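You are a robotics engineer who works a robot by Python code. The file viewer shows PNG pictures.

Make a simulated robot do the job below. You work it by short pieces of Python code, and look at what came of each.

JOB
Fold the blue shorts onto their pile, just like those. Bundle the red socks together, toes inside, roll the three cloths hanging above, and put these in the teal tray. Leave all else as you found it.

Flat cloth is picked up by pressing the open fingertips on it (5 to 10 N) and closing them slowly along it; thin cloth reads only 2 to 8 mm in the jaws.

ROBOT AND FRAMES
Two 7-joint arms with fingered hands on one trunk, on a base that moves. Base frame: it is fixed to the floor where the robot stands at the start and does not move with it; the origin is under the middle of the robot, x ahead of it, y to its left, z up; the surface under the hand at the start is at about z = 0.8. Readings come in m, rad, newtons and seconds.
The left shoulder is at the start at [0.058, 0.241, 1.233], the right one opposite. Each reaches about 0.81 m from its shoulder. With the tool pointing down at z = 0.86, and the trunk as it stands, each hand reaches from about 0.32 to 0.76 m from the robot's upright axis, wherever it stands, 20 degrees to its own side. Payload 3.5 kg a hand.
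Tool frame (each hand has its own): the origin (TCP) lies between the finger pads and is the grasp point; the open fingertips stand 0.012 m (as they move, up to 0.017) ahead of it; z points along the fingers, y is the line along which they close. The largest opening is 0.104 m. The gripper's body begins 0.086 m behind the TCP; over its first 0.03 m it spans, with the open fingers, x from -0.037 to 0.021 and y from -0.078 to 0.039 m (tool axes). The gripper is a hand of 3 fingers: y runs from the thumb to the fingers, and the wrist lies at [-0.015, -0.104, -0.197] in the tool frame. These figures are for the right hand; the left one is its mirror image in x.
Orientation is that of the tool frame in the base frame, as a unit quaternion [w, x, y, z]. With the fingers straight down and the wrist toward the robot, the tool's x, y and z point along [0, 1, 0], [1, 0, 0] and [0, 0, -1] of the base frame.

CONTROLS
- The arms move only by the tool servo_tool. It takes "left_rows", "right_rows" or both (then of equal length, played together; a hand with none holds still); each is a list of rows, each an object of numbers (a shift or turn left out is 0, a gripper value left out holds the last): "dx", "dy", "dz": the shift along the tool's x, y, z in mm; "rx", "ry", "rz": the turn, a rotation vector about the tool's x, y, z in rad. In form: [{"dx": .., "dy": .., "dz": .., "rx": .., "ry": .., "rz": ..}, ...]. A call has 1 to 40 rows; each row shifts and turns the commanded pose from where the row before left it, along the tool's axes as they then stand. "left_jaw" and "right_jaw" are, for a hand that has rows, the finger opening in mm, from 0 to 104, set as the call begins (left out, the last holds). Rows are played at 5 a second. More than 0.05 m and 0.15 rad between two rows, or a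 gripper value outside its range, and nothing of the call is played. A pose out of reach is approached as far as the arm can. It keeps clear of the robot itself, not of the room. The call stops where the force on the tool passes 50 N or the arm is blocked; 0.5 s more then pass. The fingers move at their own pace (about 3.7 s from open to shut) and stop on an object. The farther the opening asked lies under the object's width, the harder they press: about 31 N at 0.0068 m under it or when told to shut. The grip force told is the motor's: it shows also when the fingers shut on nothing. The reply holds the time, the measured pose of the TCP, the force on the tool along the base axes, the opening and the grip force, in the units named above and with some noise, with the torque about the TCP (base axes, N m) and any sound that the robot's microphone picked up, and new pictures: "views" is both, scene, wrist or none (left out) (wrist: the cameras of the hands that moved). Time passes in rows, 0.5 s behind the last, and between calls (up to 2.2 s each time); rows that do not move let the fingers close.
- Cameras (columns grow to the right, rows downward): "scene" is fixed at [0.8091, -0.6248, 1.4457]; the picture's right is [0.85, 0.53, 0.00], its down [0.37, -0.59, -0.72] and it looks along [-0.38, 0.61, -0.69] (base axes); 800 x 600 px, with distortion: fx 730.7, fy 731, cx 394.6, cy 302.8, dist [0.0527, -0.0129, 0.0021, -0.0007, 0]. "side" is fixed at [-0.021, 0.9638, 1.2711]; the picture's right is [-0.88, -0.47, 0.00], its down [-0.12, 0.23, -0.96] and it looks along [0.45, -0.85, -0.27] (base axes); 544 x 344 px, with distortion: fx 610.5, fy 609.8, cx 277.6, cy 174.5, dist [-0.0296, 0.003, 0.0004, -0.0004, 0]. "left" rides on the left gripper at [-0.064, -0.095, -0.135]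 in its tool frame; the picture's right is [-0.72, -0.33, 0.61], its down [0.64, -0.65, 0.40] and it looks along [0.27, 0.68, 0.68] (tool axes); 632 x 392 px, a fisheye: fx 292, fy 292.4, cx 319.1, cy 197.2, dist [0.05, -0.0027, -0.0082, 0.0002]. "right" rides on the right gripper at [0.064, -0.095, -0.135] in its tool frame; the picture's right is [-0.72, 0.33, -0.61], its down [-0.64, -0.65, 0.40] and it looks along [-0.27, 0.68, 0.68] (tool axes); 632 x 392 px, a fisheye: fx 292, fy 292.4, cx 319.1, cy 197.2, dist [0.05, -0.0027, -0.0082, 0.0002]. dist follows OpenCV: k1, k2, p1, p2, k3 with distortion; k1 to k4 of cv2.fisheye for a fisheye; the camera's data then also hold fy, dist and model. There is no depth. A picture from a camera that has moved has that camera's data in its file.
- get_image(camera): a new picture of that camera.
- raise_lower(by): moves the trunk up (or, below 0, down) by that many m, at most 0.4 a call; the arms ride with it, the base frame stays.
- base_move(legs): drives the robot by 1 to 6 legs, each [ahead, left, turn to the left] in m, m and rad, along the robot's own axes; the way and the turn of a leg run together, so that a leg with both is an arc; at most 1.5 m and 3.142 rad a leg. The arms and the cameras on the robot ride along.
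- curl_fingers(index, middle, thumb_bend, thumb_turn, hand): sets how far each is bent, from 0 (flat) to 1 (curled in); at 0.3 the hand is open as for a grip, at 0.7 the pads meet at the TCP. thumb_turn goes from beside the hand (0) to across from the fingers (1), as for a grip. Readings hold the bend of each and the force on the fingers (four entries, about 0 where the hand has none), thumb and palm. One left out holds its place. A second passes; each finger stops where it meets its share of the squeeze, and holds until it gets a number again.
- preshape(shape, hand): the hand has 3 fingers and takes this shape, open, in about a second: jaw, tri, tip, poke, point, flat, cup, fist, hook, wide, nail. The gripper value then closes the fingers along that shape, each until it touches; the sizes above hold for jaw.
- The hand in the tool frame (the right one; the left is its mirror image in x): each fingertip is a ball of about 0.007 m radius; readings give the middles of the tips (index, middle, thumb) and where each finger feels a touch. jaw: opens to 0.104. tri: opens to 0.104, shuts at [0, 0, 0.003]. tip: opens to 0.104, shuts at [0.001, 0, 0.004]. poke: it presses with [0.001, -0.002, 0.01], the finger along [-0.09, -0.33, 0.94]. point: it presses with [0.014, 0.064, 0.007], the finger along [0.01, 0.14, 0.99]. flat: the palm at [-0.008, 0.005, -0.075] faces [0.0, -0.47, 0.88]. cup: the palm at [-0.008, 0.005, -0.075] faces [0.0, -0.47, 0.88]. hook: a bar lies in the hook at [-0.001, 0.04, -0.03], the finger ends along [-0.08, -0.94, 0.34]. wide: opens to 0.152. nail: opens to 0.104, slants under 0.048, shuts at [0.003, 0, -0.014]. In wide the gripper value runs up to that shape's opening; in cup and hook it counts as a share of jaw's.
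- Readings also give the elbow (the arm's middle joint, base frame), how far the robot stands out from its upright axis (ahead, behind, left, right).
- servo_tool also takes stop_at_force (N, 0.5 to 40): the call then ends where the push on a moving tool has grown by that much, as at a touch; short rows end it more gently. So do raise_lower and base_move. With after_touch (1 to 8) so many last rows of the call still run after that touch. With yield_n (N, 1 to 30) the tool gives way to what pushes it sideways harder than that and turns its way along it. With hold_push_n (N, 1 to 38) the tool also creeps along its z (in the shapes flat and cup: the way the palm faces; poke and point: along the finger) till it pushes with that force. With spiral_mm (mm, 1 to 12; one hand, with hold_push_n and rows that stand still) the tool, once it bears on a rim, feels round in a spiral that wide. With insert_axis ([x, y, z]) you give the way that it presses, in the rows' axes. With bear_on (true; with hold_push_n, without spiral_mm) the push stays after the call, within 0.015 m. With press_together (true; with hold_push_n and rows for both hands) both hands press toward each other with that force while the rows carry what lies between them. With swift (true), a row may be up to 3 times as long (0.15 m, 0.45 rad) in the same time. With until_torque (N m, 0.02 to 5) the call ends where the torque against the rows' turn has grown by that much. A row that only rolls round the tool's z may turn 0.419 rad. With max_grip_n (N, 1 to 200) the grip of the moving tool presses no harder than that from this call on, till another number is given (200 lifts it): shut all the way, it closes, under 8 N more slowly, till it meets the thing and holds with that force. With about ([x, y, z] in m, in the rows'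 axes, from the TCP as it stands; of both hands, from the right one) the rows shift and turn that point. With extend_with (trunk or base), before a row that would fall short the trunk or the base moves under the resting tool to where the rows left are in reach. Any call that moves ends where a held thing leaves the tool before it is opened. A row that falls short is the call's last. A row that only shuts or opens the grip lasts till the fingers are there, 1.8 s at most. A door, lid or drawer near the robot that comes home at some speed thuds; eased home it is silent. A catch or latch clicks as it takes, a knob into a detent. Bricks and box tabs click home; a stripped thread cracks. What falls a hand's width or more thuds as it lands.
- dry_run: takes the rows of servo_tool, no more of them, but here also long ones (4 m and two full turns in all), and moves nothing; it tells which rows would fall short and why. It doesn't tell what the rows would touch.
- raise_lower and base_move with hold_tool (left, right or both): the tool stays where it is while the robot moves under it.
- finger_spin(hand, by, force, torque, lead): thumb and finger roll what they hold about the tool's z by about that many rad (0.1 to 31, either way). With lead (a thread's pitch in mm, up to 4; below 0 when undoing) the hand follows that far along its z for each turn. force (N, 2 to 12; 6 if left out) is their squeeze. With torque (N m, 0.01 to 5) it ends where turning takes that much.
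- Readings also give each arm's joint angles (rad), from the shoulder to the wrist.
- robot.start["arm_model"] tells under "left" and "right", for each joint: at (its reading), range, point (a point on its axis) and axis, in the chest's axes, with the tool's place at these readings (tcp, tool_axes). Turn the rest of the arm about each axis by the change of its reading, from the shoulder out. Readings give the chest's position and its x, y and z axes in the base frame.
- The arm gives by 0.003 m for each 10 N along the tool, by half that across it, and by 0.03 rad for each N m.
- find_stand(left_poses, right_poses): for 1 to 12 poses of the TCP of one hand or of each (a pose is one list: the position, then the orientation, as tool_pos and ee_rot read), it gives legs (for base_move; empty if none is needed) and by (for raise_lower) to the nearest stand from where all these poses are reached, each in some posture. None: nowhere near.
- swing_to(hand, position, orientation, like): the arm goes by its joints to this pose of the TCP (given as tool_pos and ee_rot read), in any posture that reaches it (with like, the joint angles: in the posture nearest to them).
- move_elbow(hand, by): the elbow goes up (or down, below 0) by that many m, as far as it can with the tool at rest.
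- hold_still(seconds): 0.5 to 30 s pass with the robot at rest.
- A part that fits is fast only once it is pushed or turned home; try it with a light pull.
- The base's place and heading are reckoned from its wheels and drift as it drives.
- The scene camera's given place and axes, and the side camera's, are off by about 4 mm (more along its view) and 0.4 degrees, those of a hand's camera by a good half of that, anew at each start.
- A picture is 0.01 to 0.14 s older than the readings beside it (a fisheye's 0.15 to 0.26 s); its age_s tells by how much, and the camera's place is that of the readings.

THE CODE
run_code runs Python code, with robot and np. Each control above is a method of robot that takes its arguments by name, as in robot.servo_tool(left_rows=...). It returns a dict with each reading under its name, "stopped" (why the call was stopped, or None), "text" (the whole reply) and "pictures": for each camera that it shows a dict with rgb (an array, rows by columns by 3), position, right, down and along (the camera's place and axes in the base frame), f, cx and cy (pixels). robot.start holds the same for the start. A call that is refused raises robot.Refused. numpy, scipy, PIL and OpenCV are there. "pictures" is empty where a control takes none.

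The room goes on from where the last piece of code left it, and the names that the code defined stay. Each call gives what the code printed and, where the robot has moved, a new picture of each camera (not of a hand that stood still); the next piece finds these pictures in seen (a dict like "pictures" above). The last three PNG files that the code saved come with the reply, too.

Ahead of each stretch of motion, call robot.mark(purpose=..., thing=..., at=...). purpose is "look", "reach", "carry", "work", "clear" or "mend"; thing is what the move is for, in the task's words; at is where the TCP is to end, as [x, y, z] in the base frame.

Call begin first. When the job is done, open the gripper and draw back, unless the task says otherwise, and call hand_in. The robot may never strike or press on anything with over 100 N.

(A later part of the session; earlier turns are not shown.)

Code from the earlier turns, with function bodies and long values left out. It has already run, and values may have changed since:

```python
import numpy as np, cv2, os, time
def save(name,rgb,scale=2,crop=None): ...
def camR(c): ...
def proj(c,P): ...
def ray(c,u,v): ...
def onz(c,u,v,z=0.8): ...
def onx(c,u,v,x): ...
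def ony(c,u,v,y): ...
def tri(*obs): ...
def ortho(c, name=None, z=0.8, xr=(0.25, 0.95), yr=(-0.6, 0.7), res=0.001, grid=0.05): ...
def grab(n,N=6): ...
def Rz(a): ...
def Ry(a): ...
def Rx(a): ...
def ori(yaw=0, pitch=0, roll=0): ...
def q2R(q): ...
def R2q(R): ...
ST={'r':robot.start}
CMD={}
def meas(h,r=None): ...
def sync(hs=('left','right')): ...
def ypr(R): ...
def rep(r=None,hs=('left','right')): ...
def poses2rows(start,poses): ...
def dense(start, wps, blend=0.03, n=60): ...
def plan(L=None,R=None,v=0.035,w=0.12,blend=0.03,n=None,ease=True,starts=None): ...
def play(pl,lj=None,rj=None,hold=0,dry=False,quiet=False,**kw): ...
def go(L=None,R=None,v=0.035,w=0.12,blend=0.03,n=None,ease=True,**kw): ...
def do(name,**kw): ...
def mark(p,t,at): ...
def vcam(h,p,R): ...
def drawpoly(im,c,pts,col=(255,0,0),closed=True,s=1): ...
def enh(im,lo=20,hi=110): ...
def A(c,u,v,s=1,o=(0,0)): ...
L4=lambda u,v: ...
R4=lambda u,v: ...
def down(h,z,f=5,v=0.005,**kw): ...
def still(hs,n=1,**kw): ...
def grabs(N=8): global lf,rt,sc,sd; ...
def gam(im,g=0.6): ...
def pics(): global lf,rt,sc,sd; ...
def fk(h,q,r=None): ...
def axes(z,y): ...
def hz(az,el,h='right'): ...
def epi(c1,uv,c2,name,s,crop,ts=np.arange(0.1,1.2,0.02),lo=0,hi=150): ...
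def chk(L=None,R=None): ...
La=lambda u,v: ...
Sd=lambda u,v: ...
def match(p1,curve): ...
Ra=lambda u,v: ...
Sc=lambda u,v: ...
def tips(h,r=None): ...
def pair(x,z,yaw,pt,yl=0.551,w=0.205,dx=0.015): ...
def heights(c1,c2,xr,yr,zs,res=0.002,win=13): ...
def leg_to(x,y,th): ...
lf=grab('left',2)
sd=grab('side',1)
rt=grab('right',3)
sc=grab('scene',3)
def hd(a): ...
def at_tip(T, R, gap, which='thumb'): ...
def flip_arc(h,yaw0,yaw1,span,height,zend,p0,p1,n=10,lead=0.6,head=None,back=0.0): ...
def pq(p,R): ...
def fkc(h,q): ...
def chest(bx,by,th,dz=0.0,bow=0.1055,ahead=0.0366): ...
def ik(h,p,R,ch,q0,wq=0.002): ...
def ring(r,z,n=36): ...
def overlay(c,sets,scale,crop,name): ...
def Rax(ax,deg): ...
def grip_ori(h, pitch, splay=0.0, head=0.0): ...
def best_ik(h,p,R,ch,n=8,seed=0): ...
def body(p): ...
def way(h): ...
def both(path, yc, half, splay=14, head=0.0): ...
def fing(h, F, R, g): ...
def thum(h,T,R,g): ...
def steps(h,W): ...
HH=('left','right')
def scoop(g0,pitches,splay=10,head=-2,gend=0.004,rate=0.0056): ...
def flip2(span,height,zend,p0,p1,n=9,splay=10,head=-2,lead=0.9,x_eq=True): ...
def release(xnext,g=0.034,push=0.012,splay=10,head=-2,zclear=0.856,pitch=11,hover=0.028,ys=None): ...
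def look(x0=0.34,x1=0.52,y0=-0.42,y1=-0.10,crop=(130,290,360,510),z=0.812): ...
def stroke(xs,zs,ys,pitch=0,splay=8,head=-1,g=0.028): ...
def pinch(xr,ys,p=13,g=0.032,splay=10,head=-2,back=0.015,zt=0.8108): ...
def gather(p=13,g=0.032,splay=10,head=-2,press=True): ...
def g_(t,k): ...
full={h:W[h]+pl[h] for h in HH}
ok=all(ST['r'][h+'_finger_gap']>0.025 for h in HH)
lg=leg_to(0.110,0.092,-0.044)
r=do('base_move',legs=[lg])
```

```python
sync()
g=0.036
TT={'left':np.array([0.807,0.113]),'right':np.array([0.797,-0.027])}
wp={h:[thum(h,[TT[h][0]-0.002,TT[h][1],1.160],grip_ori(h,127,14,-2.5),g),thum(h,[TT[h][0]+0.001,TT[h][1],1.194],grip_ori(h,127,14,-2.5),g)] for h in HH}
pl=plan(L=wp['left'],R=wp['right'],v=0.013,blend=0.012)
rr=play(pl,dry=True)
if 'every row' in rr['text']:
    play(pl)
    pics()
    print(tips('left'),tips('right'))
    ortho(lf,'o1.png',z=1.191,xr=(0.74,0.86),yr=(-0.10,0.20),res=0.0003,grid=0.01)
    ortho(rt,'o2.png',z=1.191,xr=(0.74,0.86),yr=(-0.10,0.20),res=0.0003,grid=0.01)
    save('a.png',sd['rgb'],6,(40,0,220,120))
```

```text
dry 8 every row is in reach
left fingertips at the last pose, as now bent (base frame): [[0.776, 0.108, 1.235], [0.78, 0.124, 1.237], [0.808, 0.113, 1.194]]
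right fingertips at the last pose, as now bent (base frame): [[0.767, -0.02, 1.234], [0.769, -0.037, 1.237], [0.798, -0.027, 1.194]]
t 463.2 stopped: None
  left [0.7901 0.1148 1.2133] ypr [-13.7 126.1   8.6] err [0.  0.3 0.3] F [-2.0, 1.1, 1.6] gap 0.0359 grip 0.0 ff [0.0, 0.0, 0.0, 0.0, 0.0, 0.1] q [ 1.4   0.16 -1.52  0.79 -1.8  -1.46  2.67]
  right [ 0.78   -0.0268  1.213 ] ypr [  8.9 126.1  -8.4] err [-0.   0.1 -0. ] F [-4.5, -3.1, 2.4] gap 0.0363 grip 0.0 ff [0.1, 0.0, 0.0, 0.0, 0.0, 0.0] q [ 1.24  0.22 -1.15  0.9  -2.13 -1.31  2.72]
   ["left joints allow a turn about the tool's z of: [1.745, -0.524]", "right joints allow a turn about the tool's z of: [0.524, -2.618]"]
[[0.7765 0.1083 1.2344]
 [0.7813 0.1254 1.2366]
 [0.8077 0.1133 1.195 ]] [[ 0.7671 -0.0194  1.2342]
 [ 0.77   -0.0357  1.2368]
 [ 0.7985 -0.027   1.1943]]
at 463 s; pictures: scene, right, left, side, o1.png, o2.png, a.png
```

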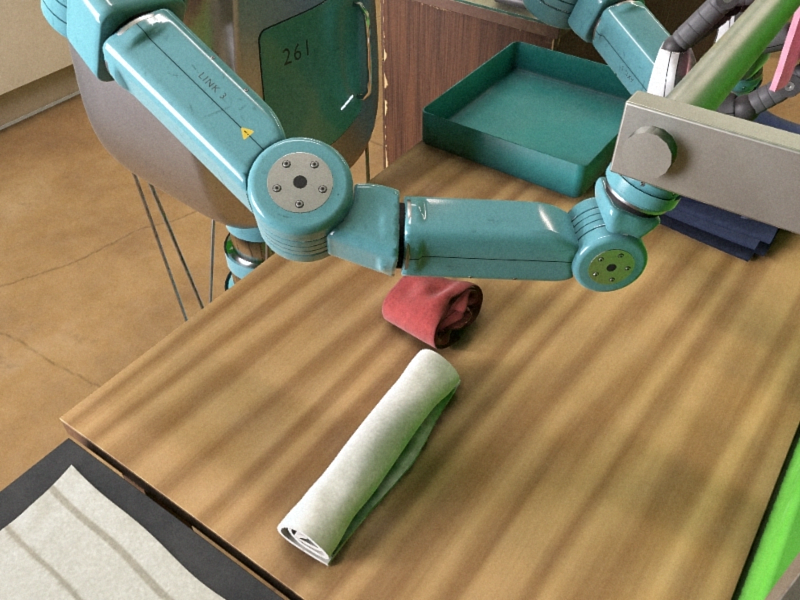

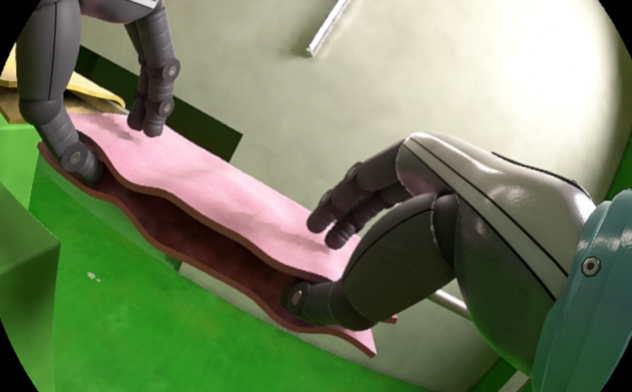

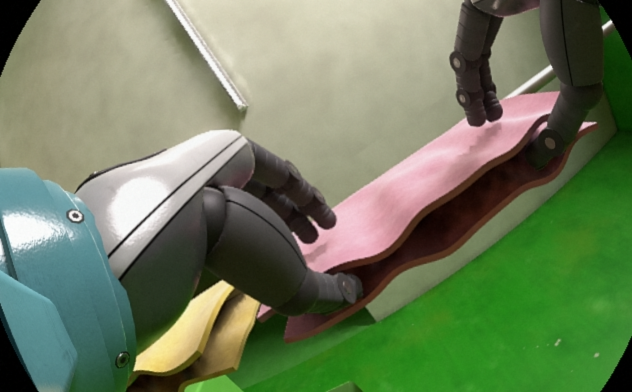

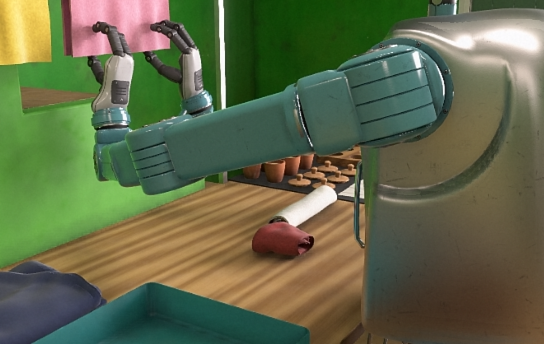

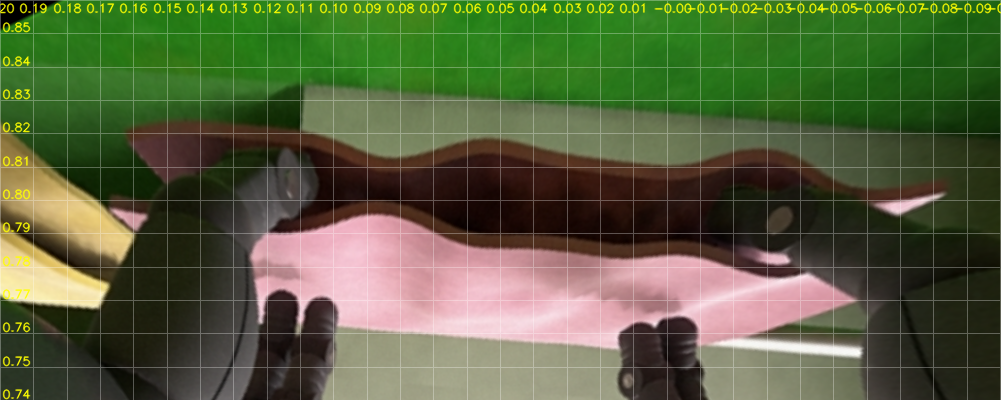

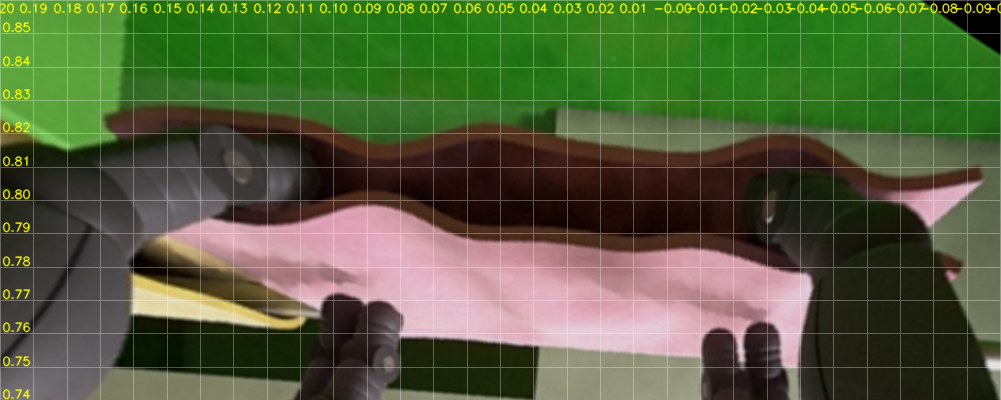

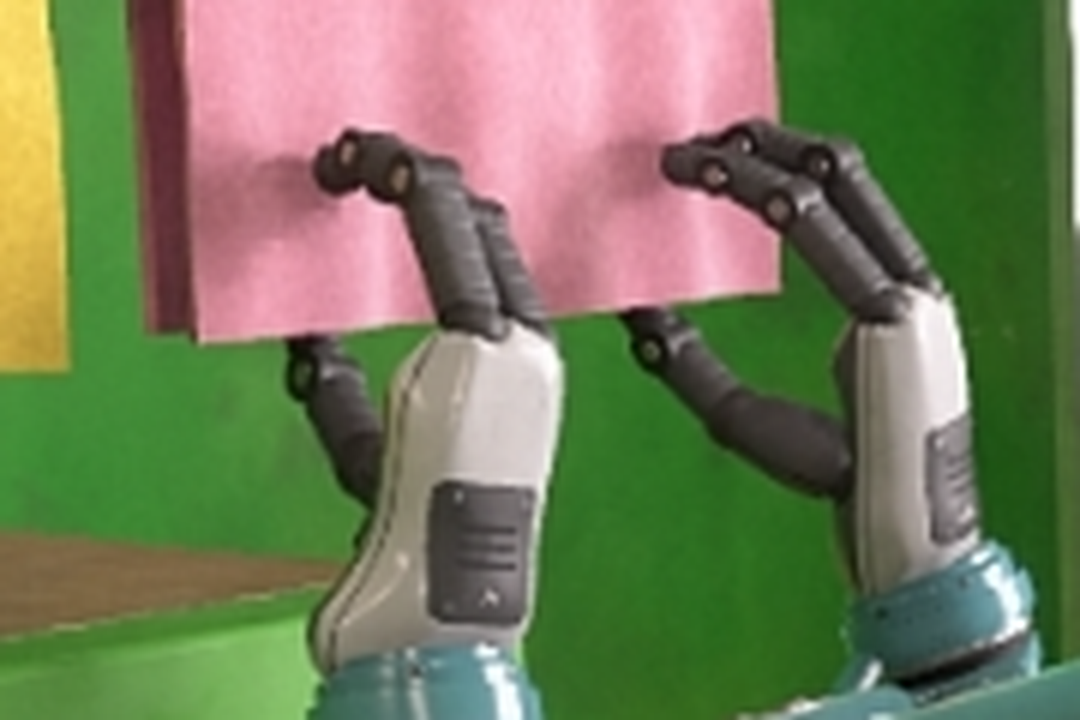

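```python
sync()
W={h:[(CMD[h][0]+np.array([-0.003,0,-0.004])*s,CMD[h][1]) for s in np.linspace(0,1,8)[1:]] for h in HH}
play(W,lj=0,rj=0,hold=1)
for h in HH:
    t=tips(h); print(h,t.round(4).tolist(), round(np.linalg.norm(t[:2].mean(0)-t[2]),4), ST['r'][h+'_fingertips'])
pics()
save('a.png',sd['rgb'],6,(40,0,220,120))
save('b.png',lf['rgb'],2); save('c.png',rt['rgb'],2)
```

```text
t 466.8 stopped: None
  left [0.7868 0.1142 1.2092] ypr [-13.6 126.    8.5] err [-0.3 -0.6 -0.1] F [-1.4, 0.7, 1.7] gap 0.0 grip 14.8 ff [0.1, 0.0, 0.1, 0.0, 0.1, 0.0] q [ 1.4   0.16 -1.52  0.8  -1.8  -1.47  2.66]
  right [ 0.7767 -0.0276  1.2089] ypr [  8.8 126.   -8.4] err [-0.3 -0.8 -0.1] F [-3.9, -2.9, 2.7] gap 0.0 grip 14.7 ff [0.1, 0.0, 0.0, 0.1, 0.1, 0.0] q [ 1.23  0.23 -1.15  0.92 -2.13 -1.31  2.71]
   ["left joints allow a turn about the tool's z of: [1.745, -0.524]", "right joints allow a turn about the tool's z of: [0.524, -2.618]"]
left [[0.787, 0.1053, 1.2125], [0.7913, 0.1231, 1.2159], [0.7949, 0.1121, 1.2038]] 0.0121 [[-0.008, 0.0023, 0.0045], [0.0106, 0.0029, 0.0049], [-0.0009, -0.0092, 0.0036]]
right [[0.7772, -0.0172, 1.2089], [0.7806, -0.0383, 1.2168], [0.7878, -0.0261, 1.2001]] 0.0157 [[0.0101, 0.0, 0.0026], [-0.0122, 0.0037, 0.0054], [0.0011, -0.0137, 0.0039]]
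at 467 s; pictures: scene, right, left, side, a.png, b.png, c.png
```

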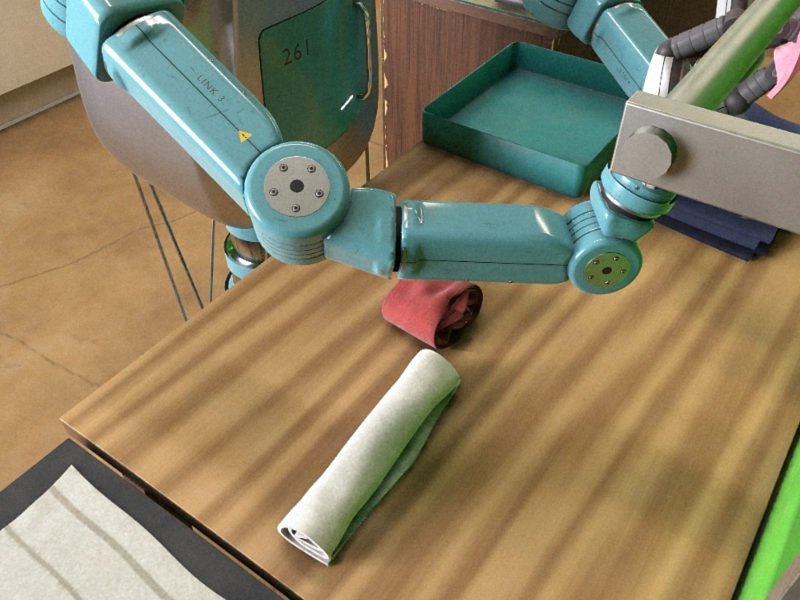

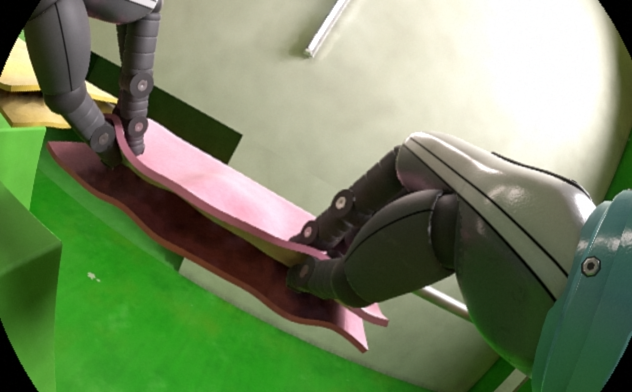

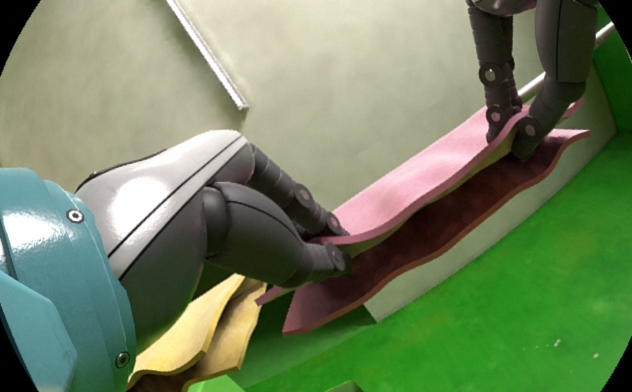

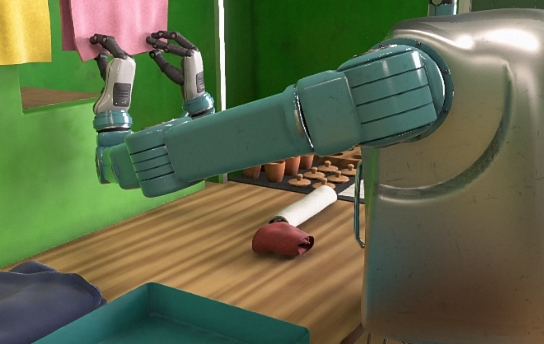

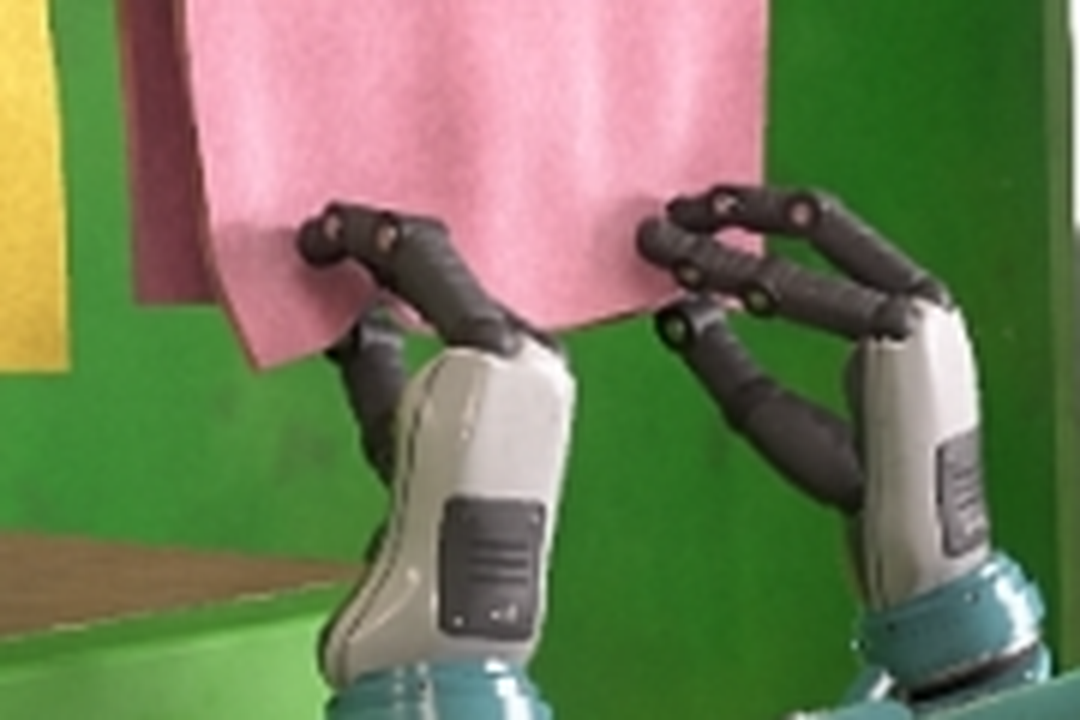

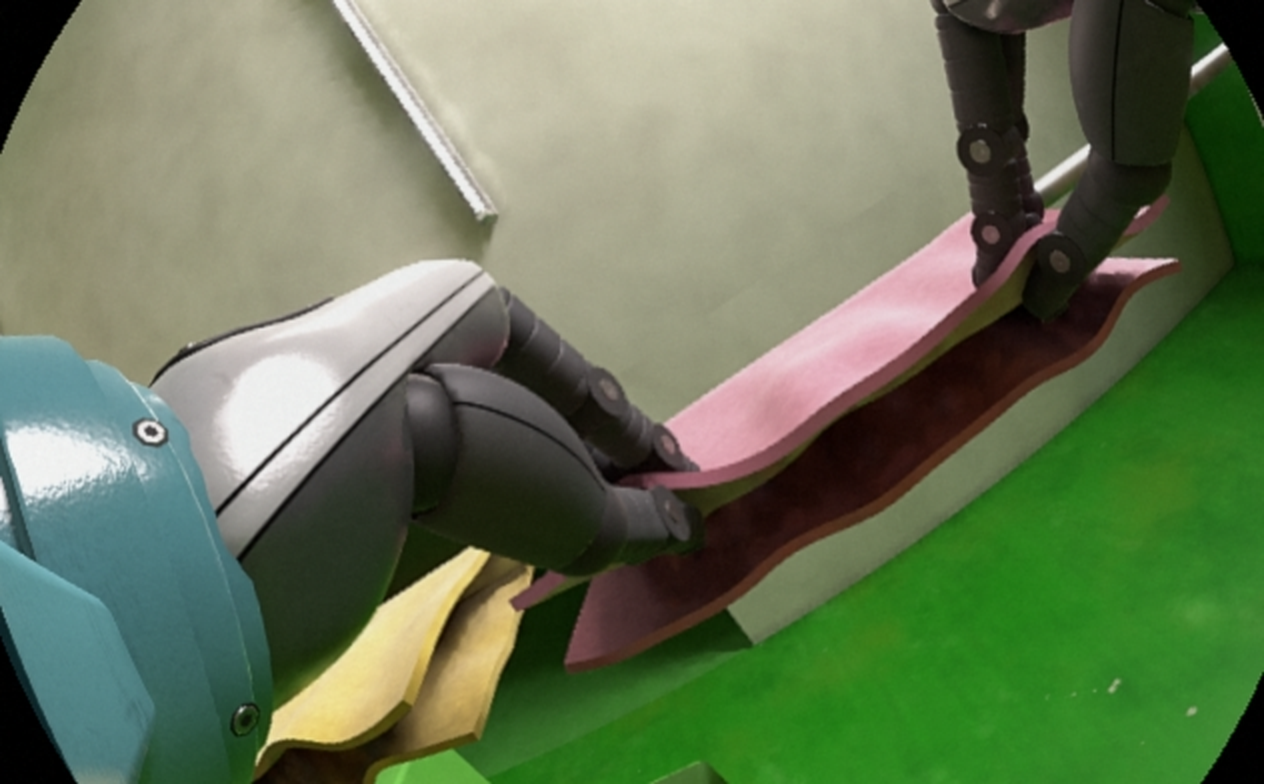

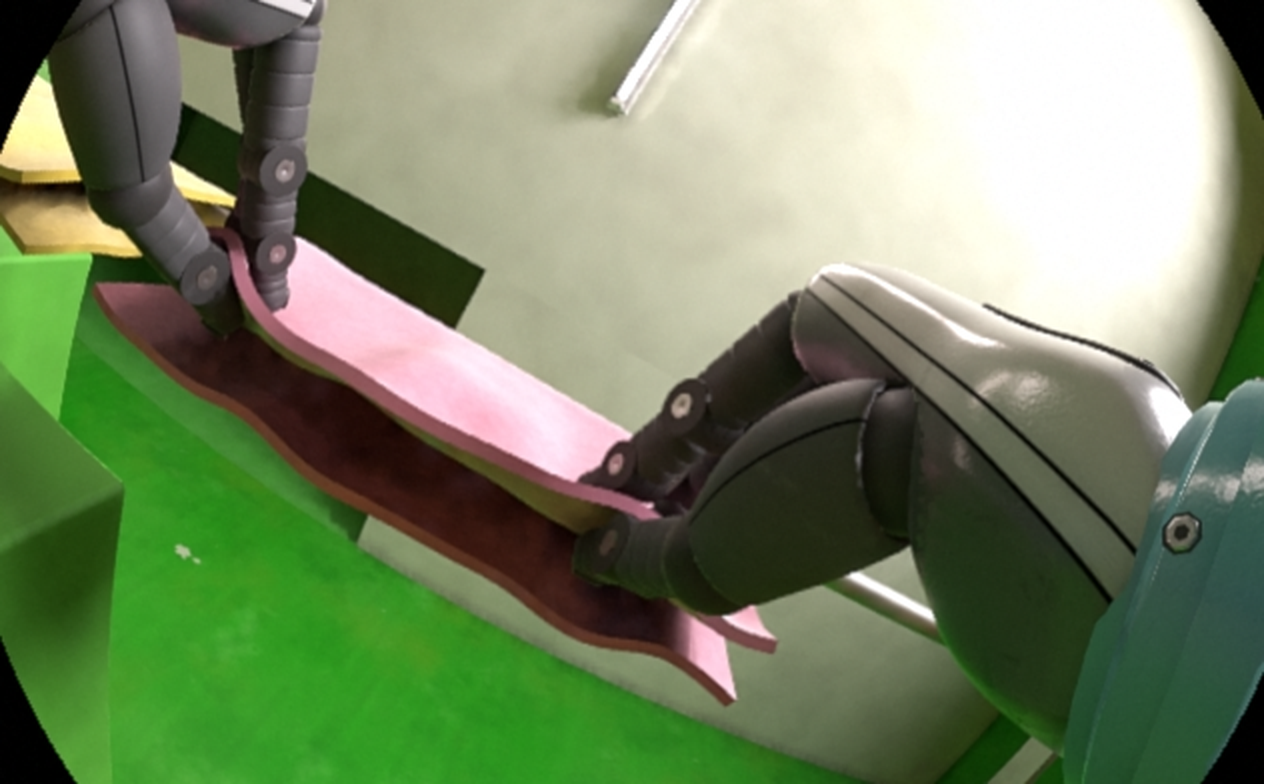

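```python
sync()
yc=(CMD['left'][0][1]+CMD['right'][0][1])/2; half=np.linalg.norm(CMD['left'][0]-CMD['right'][0])/2
print(yc,half)
def both2(path,half,splay=14,head=-3.0):
    out={h:[] for h in HH}; v=hd(head+90)
    for x,y,z,pt,*rest in path:
        sp=rest[0] if rest else splay
        for h,s in (('left',1),('right',-1)):
            out[h].append((np.array([x,y,z])+s*half*v,grip_ori(h,pt,sp,head)))
    return out
P1=both2([(0.70,yc+0.004,1.197,118),(0.622,yc+0.014,1.172,103)],half)
pl1=plan(L=P1['left'],R=P1['right'],v=0.022,w=0.1)
P2=both2([(0.70,0.105,1.140,82),(0.765,0.118,1.087,60),(0.662,0.123,0.980,33,12),(0.556,0.128,0.874,8,10),(0.532,0.129,0.850,0,10)],half)
pl2=plan(L=P2['left'],R=P2['right'],v=0.03,w=0.1,starts={h:pl1[h][-1] for h in HH})
rr=play({h:pl1[h]+pl2[h] for h in HH},dry=True)
print(len(pl1['left']),len(pl2['left']))
```

```text
0.0433 0.07107977912177274
dry 29 every row is in reach
left fingertips at the last pose, as now bent (base frame): [[0.54, 0.191, 0.846], [0.541, 0.208, 0.842], [0.528, 0.198, 0.845]]
right fingertips at the last pose, as now bent (base frame): [[0.53, 0.069, 0.848], [0.532, 0.047, 0.841], [0.516, 0.061, 0.846]]
9 20
at 467 s; pictures: scene, side
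```

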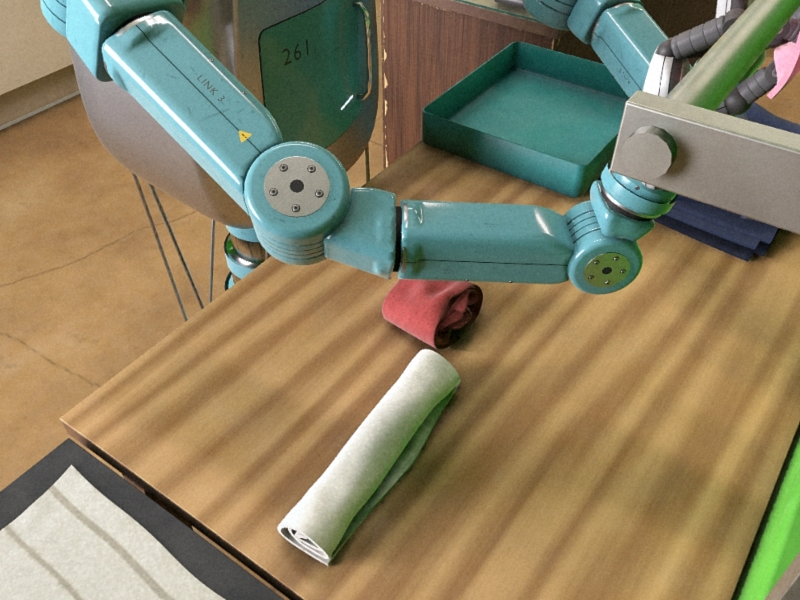

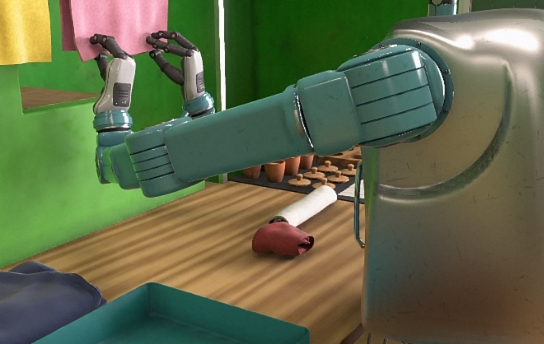

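```python
mark('carry','pink cloth',[0.532,0.129,0.85])
play(pl1)
print(ST['r']['left_elbow'],ST['r']['right_elbow'])
```

```text
t 469.1 stopped: None
  left [0.6256 0.1296 1.1716] ypr [-16.6 103.1   3. ] err [-0.1  1.3 -0.4] F [-1.7, 0.5, 1.7] gap 0.0 grip 14.8 ff [0.1, 0.1, 0.1, 0.0, 0.1, 0.0] q [ 1.18  0.65 -1.51  2.09 -1.44 -1.3   1.86]
  right [ 0.6185 -0.0135  1.1715] ypr [ 10.4 102.8  -2.9] err [ 0.2  0.2 -0.5] F [-3.7, -1.7, 2.6] gap 0.0 grip 14.7 ff [0.0, 0.0, 0.1, 0.0, 0.0, 0.1] q [ 0.73  0.56 -1.    2.12 -1.62 -0.92  1.82]
   ["left joints allow a turn about the tool's z of: [4.887, -2.793]", "right joints allow a turn about the tool's z of: [1.745, -4.887]"]
[0.417, 0.474, 1.047] [0.326, -0.305, 0.963]
at 469 s; pictures: scene, right, left, side
```

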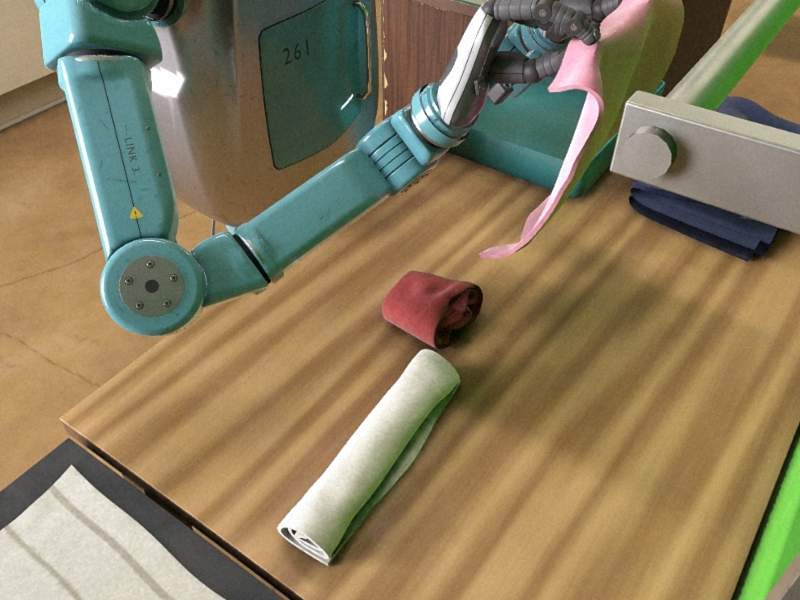

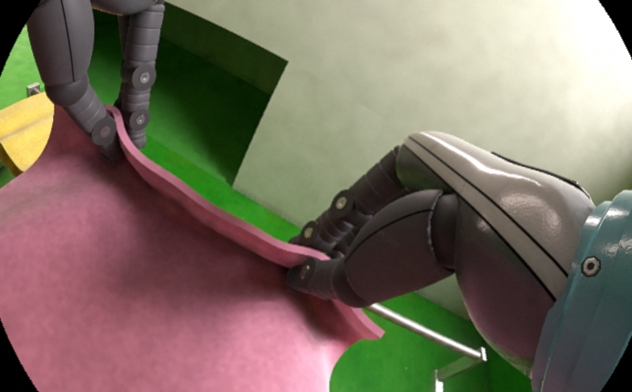

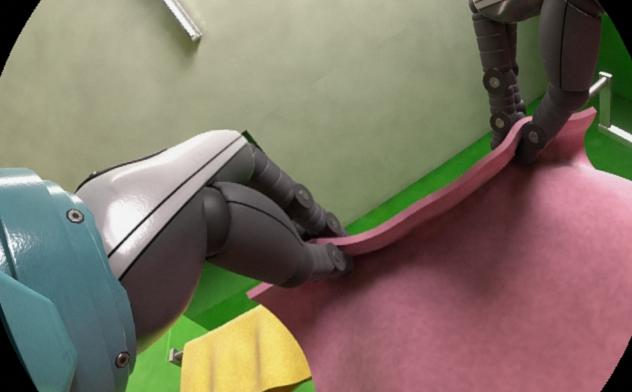

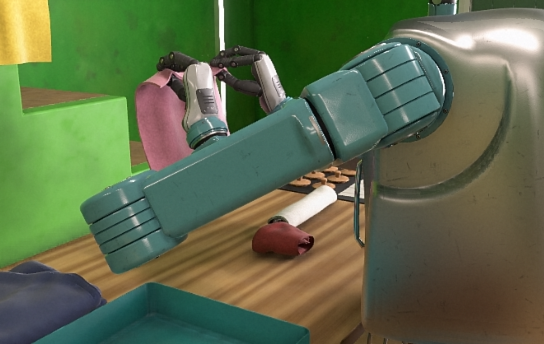

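```python
P2=both2([(0.70,0.098,1.158,84),(0.778,0.116,1.118,64),(0.752,0.119,1.062,52),(0.662,0.123,0.975,32,12),(0.556,0.128,0.874,8,10),(0.532,0.129,0.850,0,10)],half)
pl2=plan(L=P2['left'],R=P2['right'],v=0.024,w=0.1,blend=0.025)
rr=play(pl2,dry=True)
if 'every row' in rr['text']:
    play(pl2)
    print(ST['r']['left_elbow'],ST['r']['right_elbow'])
    pics()
    ortho(sc,'o1.png',z=0.803,xr=(0.44,0.86),yr=(-0.08,0.34),res=0.0005,grid=0.02)
    ortho(lf,'o2.png',z=0.803,xr=(0.44,0.86),yr=(-0.08,0.34),res=0.0005,grid=0.02)
```

```text
dry 24 every row is in reach
left fingertips at the last pose, as now bent (base frame): [[0.539, 0.191, 0.846], [0.54, 0.209, 0.842], [0.528, 0.199, 0.845]]
right fingertips at the last pose, as now bent (base frame): [[0.53, 0.069, 0.848], [0.532, 0.047, 0.842], [0.516, 0.06, 0.844]]
t 476.7 stopped: None
  left [0.5364 0.2002 0.8489] ypr [ -3.2  -0.1 -10.1] err [ 0.7  0.2 -1.1] F [1.1, 0.0, 0.0] gap 0.0 grip 14.8 ff [0.1, 0.0, 0.1, 0.0, 0.0, 0.1] q [ 1.26  0.88 -1.63  2.31  0.43 -1.27  1.64]
  right [0.5295 0.0591 0.8491] ypr [-3.1  0.4 10.2] err [ 1.2  1.1 -0.9] F [0.2, 0.1, 0.1] gap 0.0 grip 14.8 ff [0.2, 0.1, 0.1, 0.0, 0.1, 0.1] q [ 0.62  0.25 -0.99  2.12  0.04 -1.7   1.14]
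   ["left joints allow a turn about the tool's z of: [1.047, -1.571]", "right joints allow a turn about the tool's z of: [0.524, -4.363]"]
[0.39, 0.528, 1.082] [0.319, -0.216, 0.92]
at 477 s; pictures: scene, right, left, side, o1.png, o2.png
```

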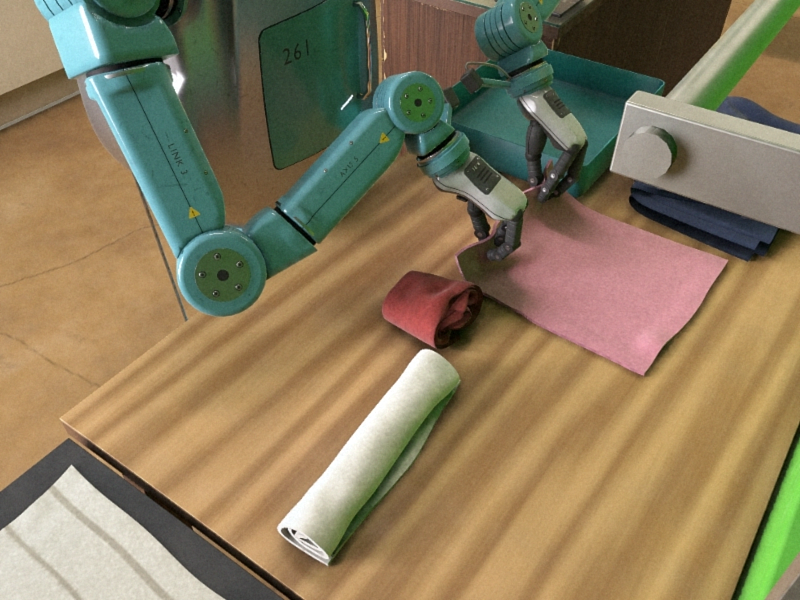

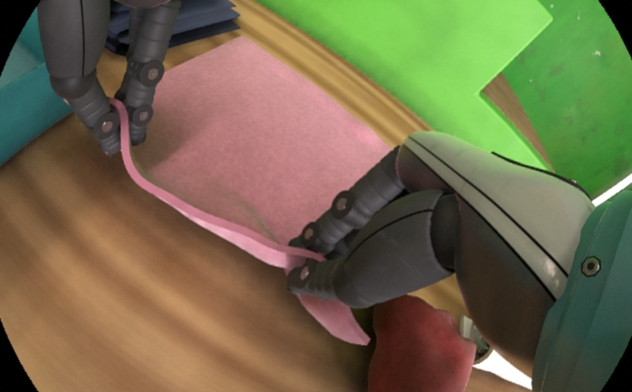

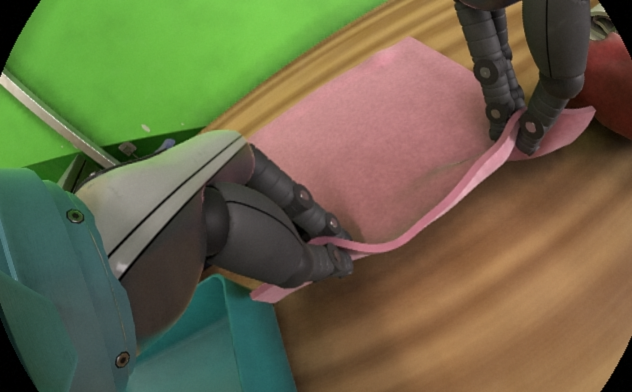

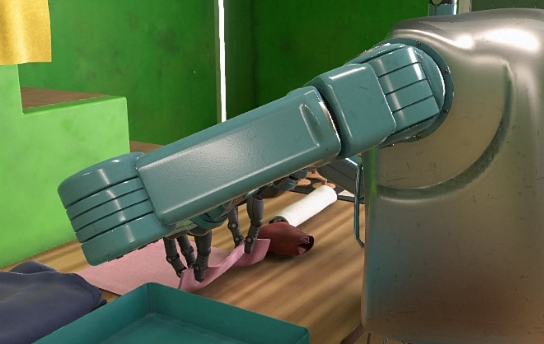

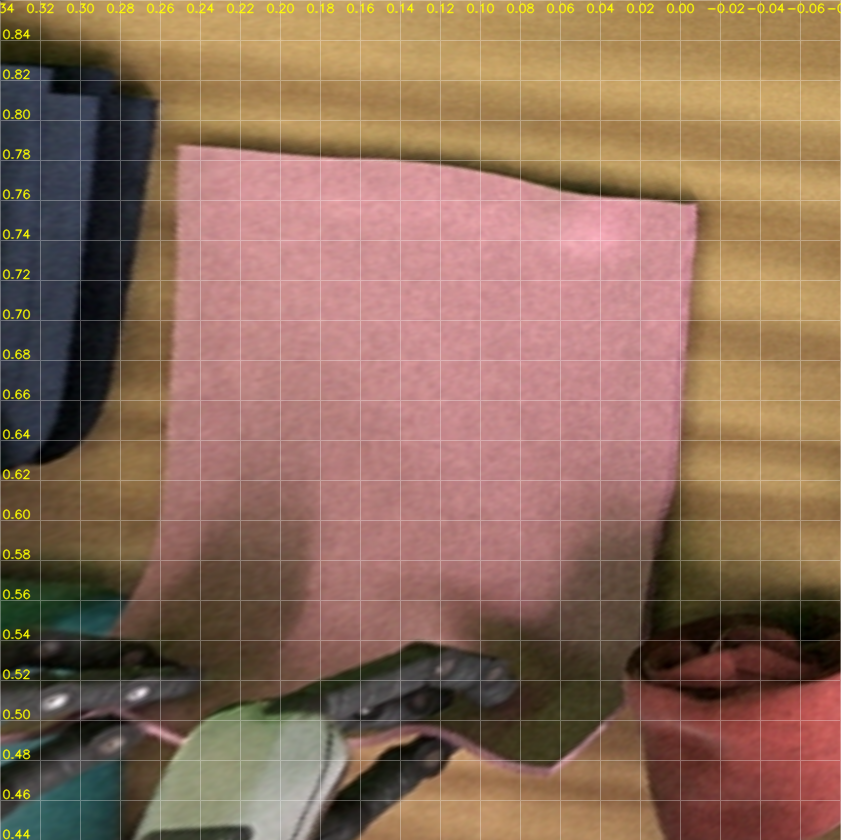

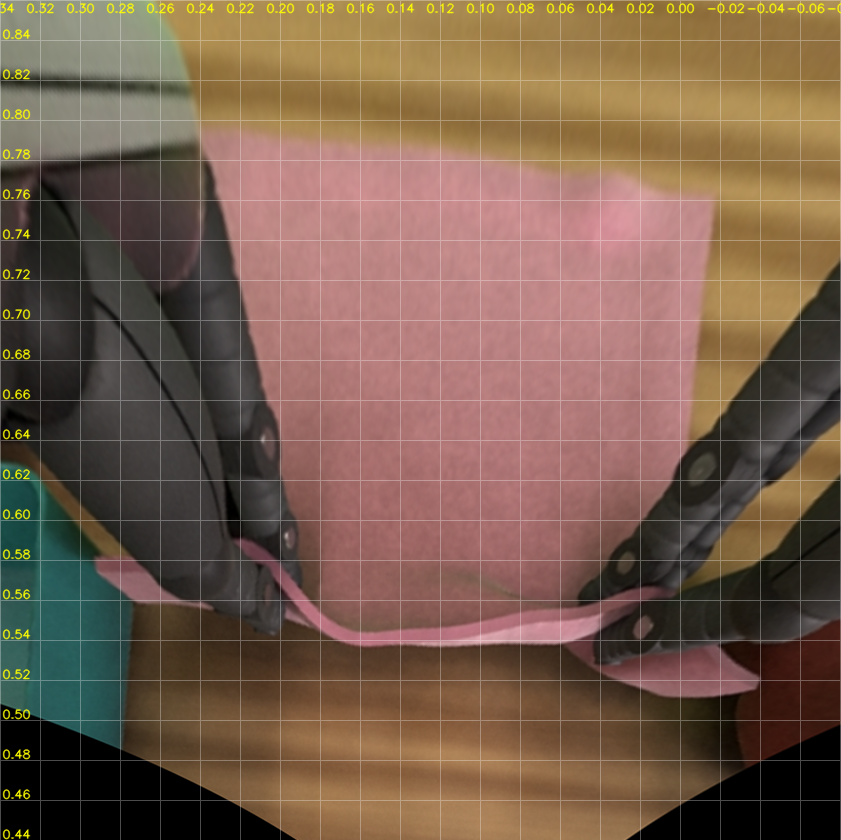

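```python
sync()
P=both2([(0.549,0.1285,0.850,-16,10),(0.563,0.128,0.840,-32,10),(0.558,0.128,0.8235,-40,10)],half,head=-4)
pl=plan(L=P['left'],R=P['right'],v=0.012,w=0.11,blend=0.01)
rr=play(pl,dry=True)
def look2(x0=0.48,x1=0.66,crop=(420,130,700,360),z=0.812): look(x0,x1,-0.03,0.29,crop,z)
if 'every row' in rr['text']:
    mark('work','pink cloth',[0.558,0.128,0.8235])
    play(pl)
    look2()
```

```text
dry 8 every row is in reach
left fingertips at the last pose, as now bent (base frame): [[0.563, 0.19, 0.82], [0.562, 0.208, 0.816], [0.554, 0.197, 0.826]]
right fingertips at the last pose, as now bent (base frame): [[0.552, 0.066, 0.823], [0.549, 0.045, 0.817], [0.538, 0.059, 0.83]]
t 478.8 stopped: None
  left [0.5632 0.1981 0.8236] ypr [  2.4 -40.1  -7.8] err [ 0.2 -0.8  0.1] F [0.6, 0.5, 0.9] gap 0.0 grip 15.3 ff [0.1, 0.1, 0.0, 0.1, 0.1, 0.0] q [ 1.38  0.62 -1.55  1.59  1.41 -1.31  1.04]
  right [0.5526 0.0571 0.8241] ypr [-10.3 -40.3   7.4] err [-0.4  0.   0.6] F [1.0, -1.2, -0.1] gap 0.0 grip 14.4 ff [0.0, 0.1, 0.0, 0.0, 0.1, 0.0] q [ 1.03  0.2  -1.03  1.45  0.95 -1.69  1.13]
   ["left joints allow a turn about the tool's z of: [1.745, -1.571]", "right joints allow a turn about the tool's z of: [1.222, -1.745]"]
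at 479 s; pictures: scene, right, left, side, a.png, o1.png, o2.png
```

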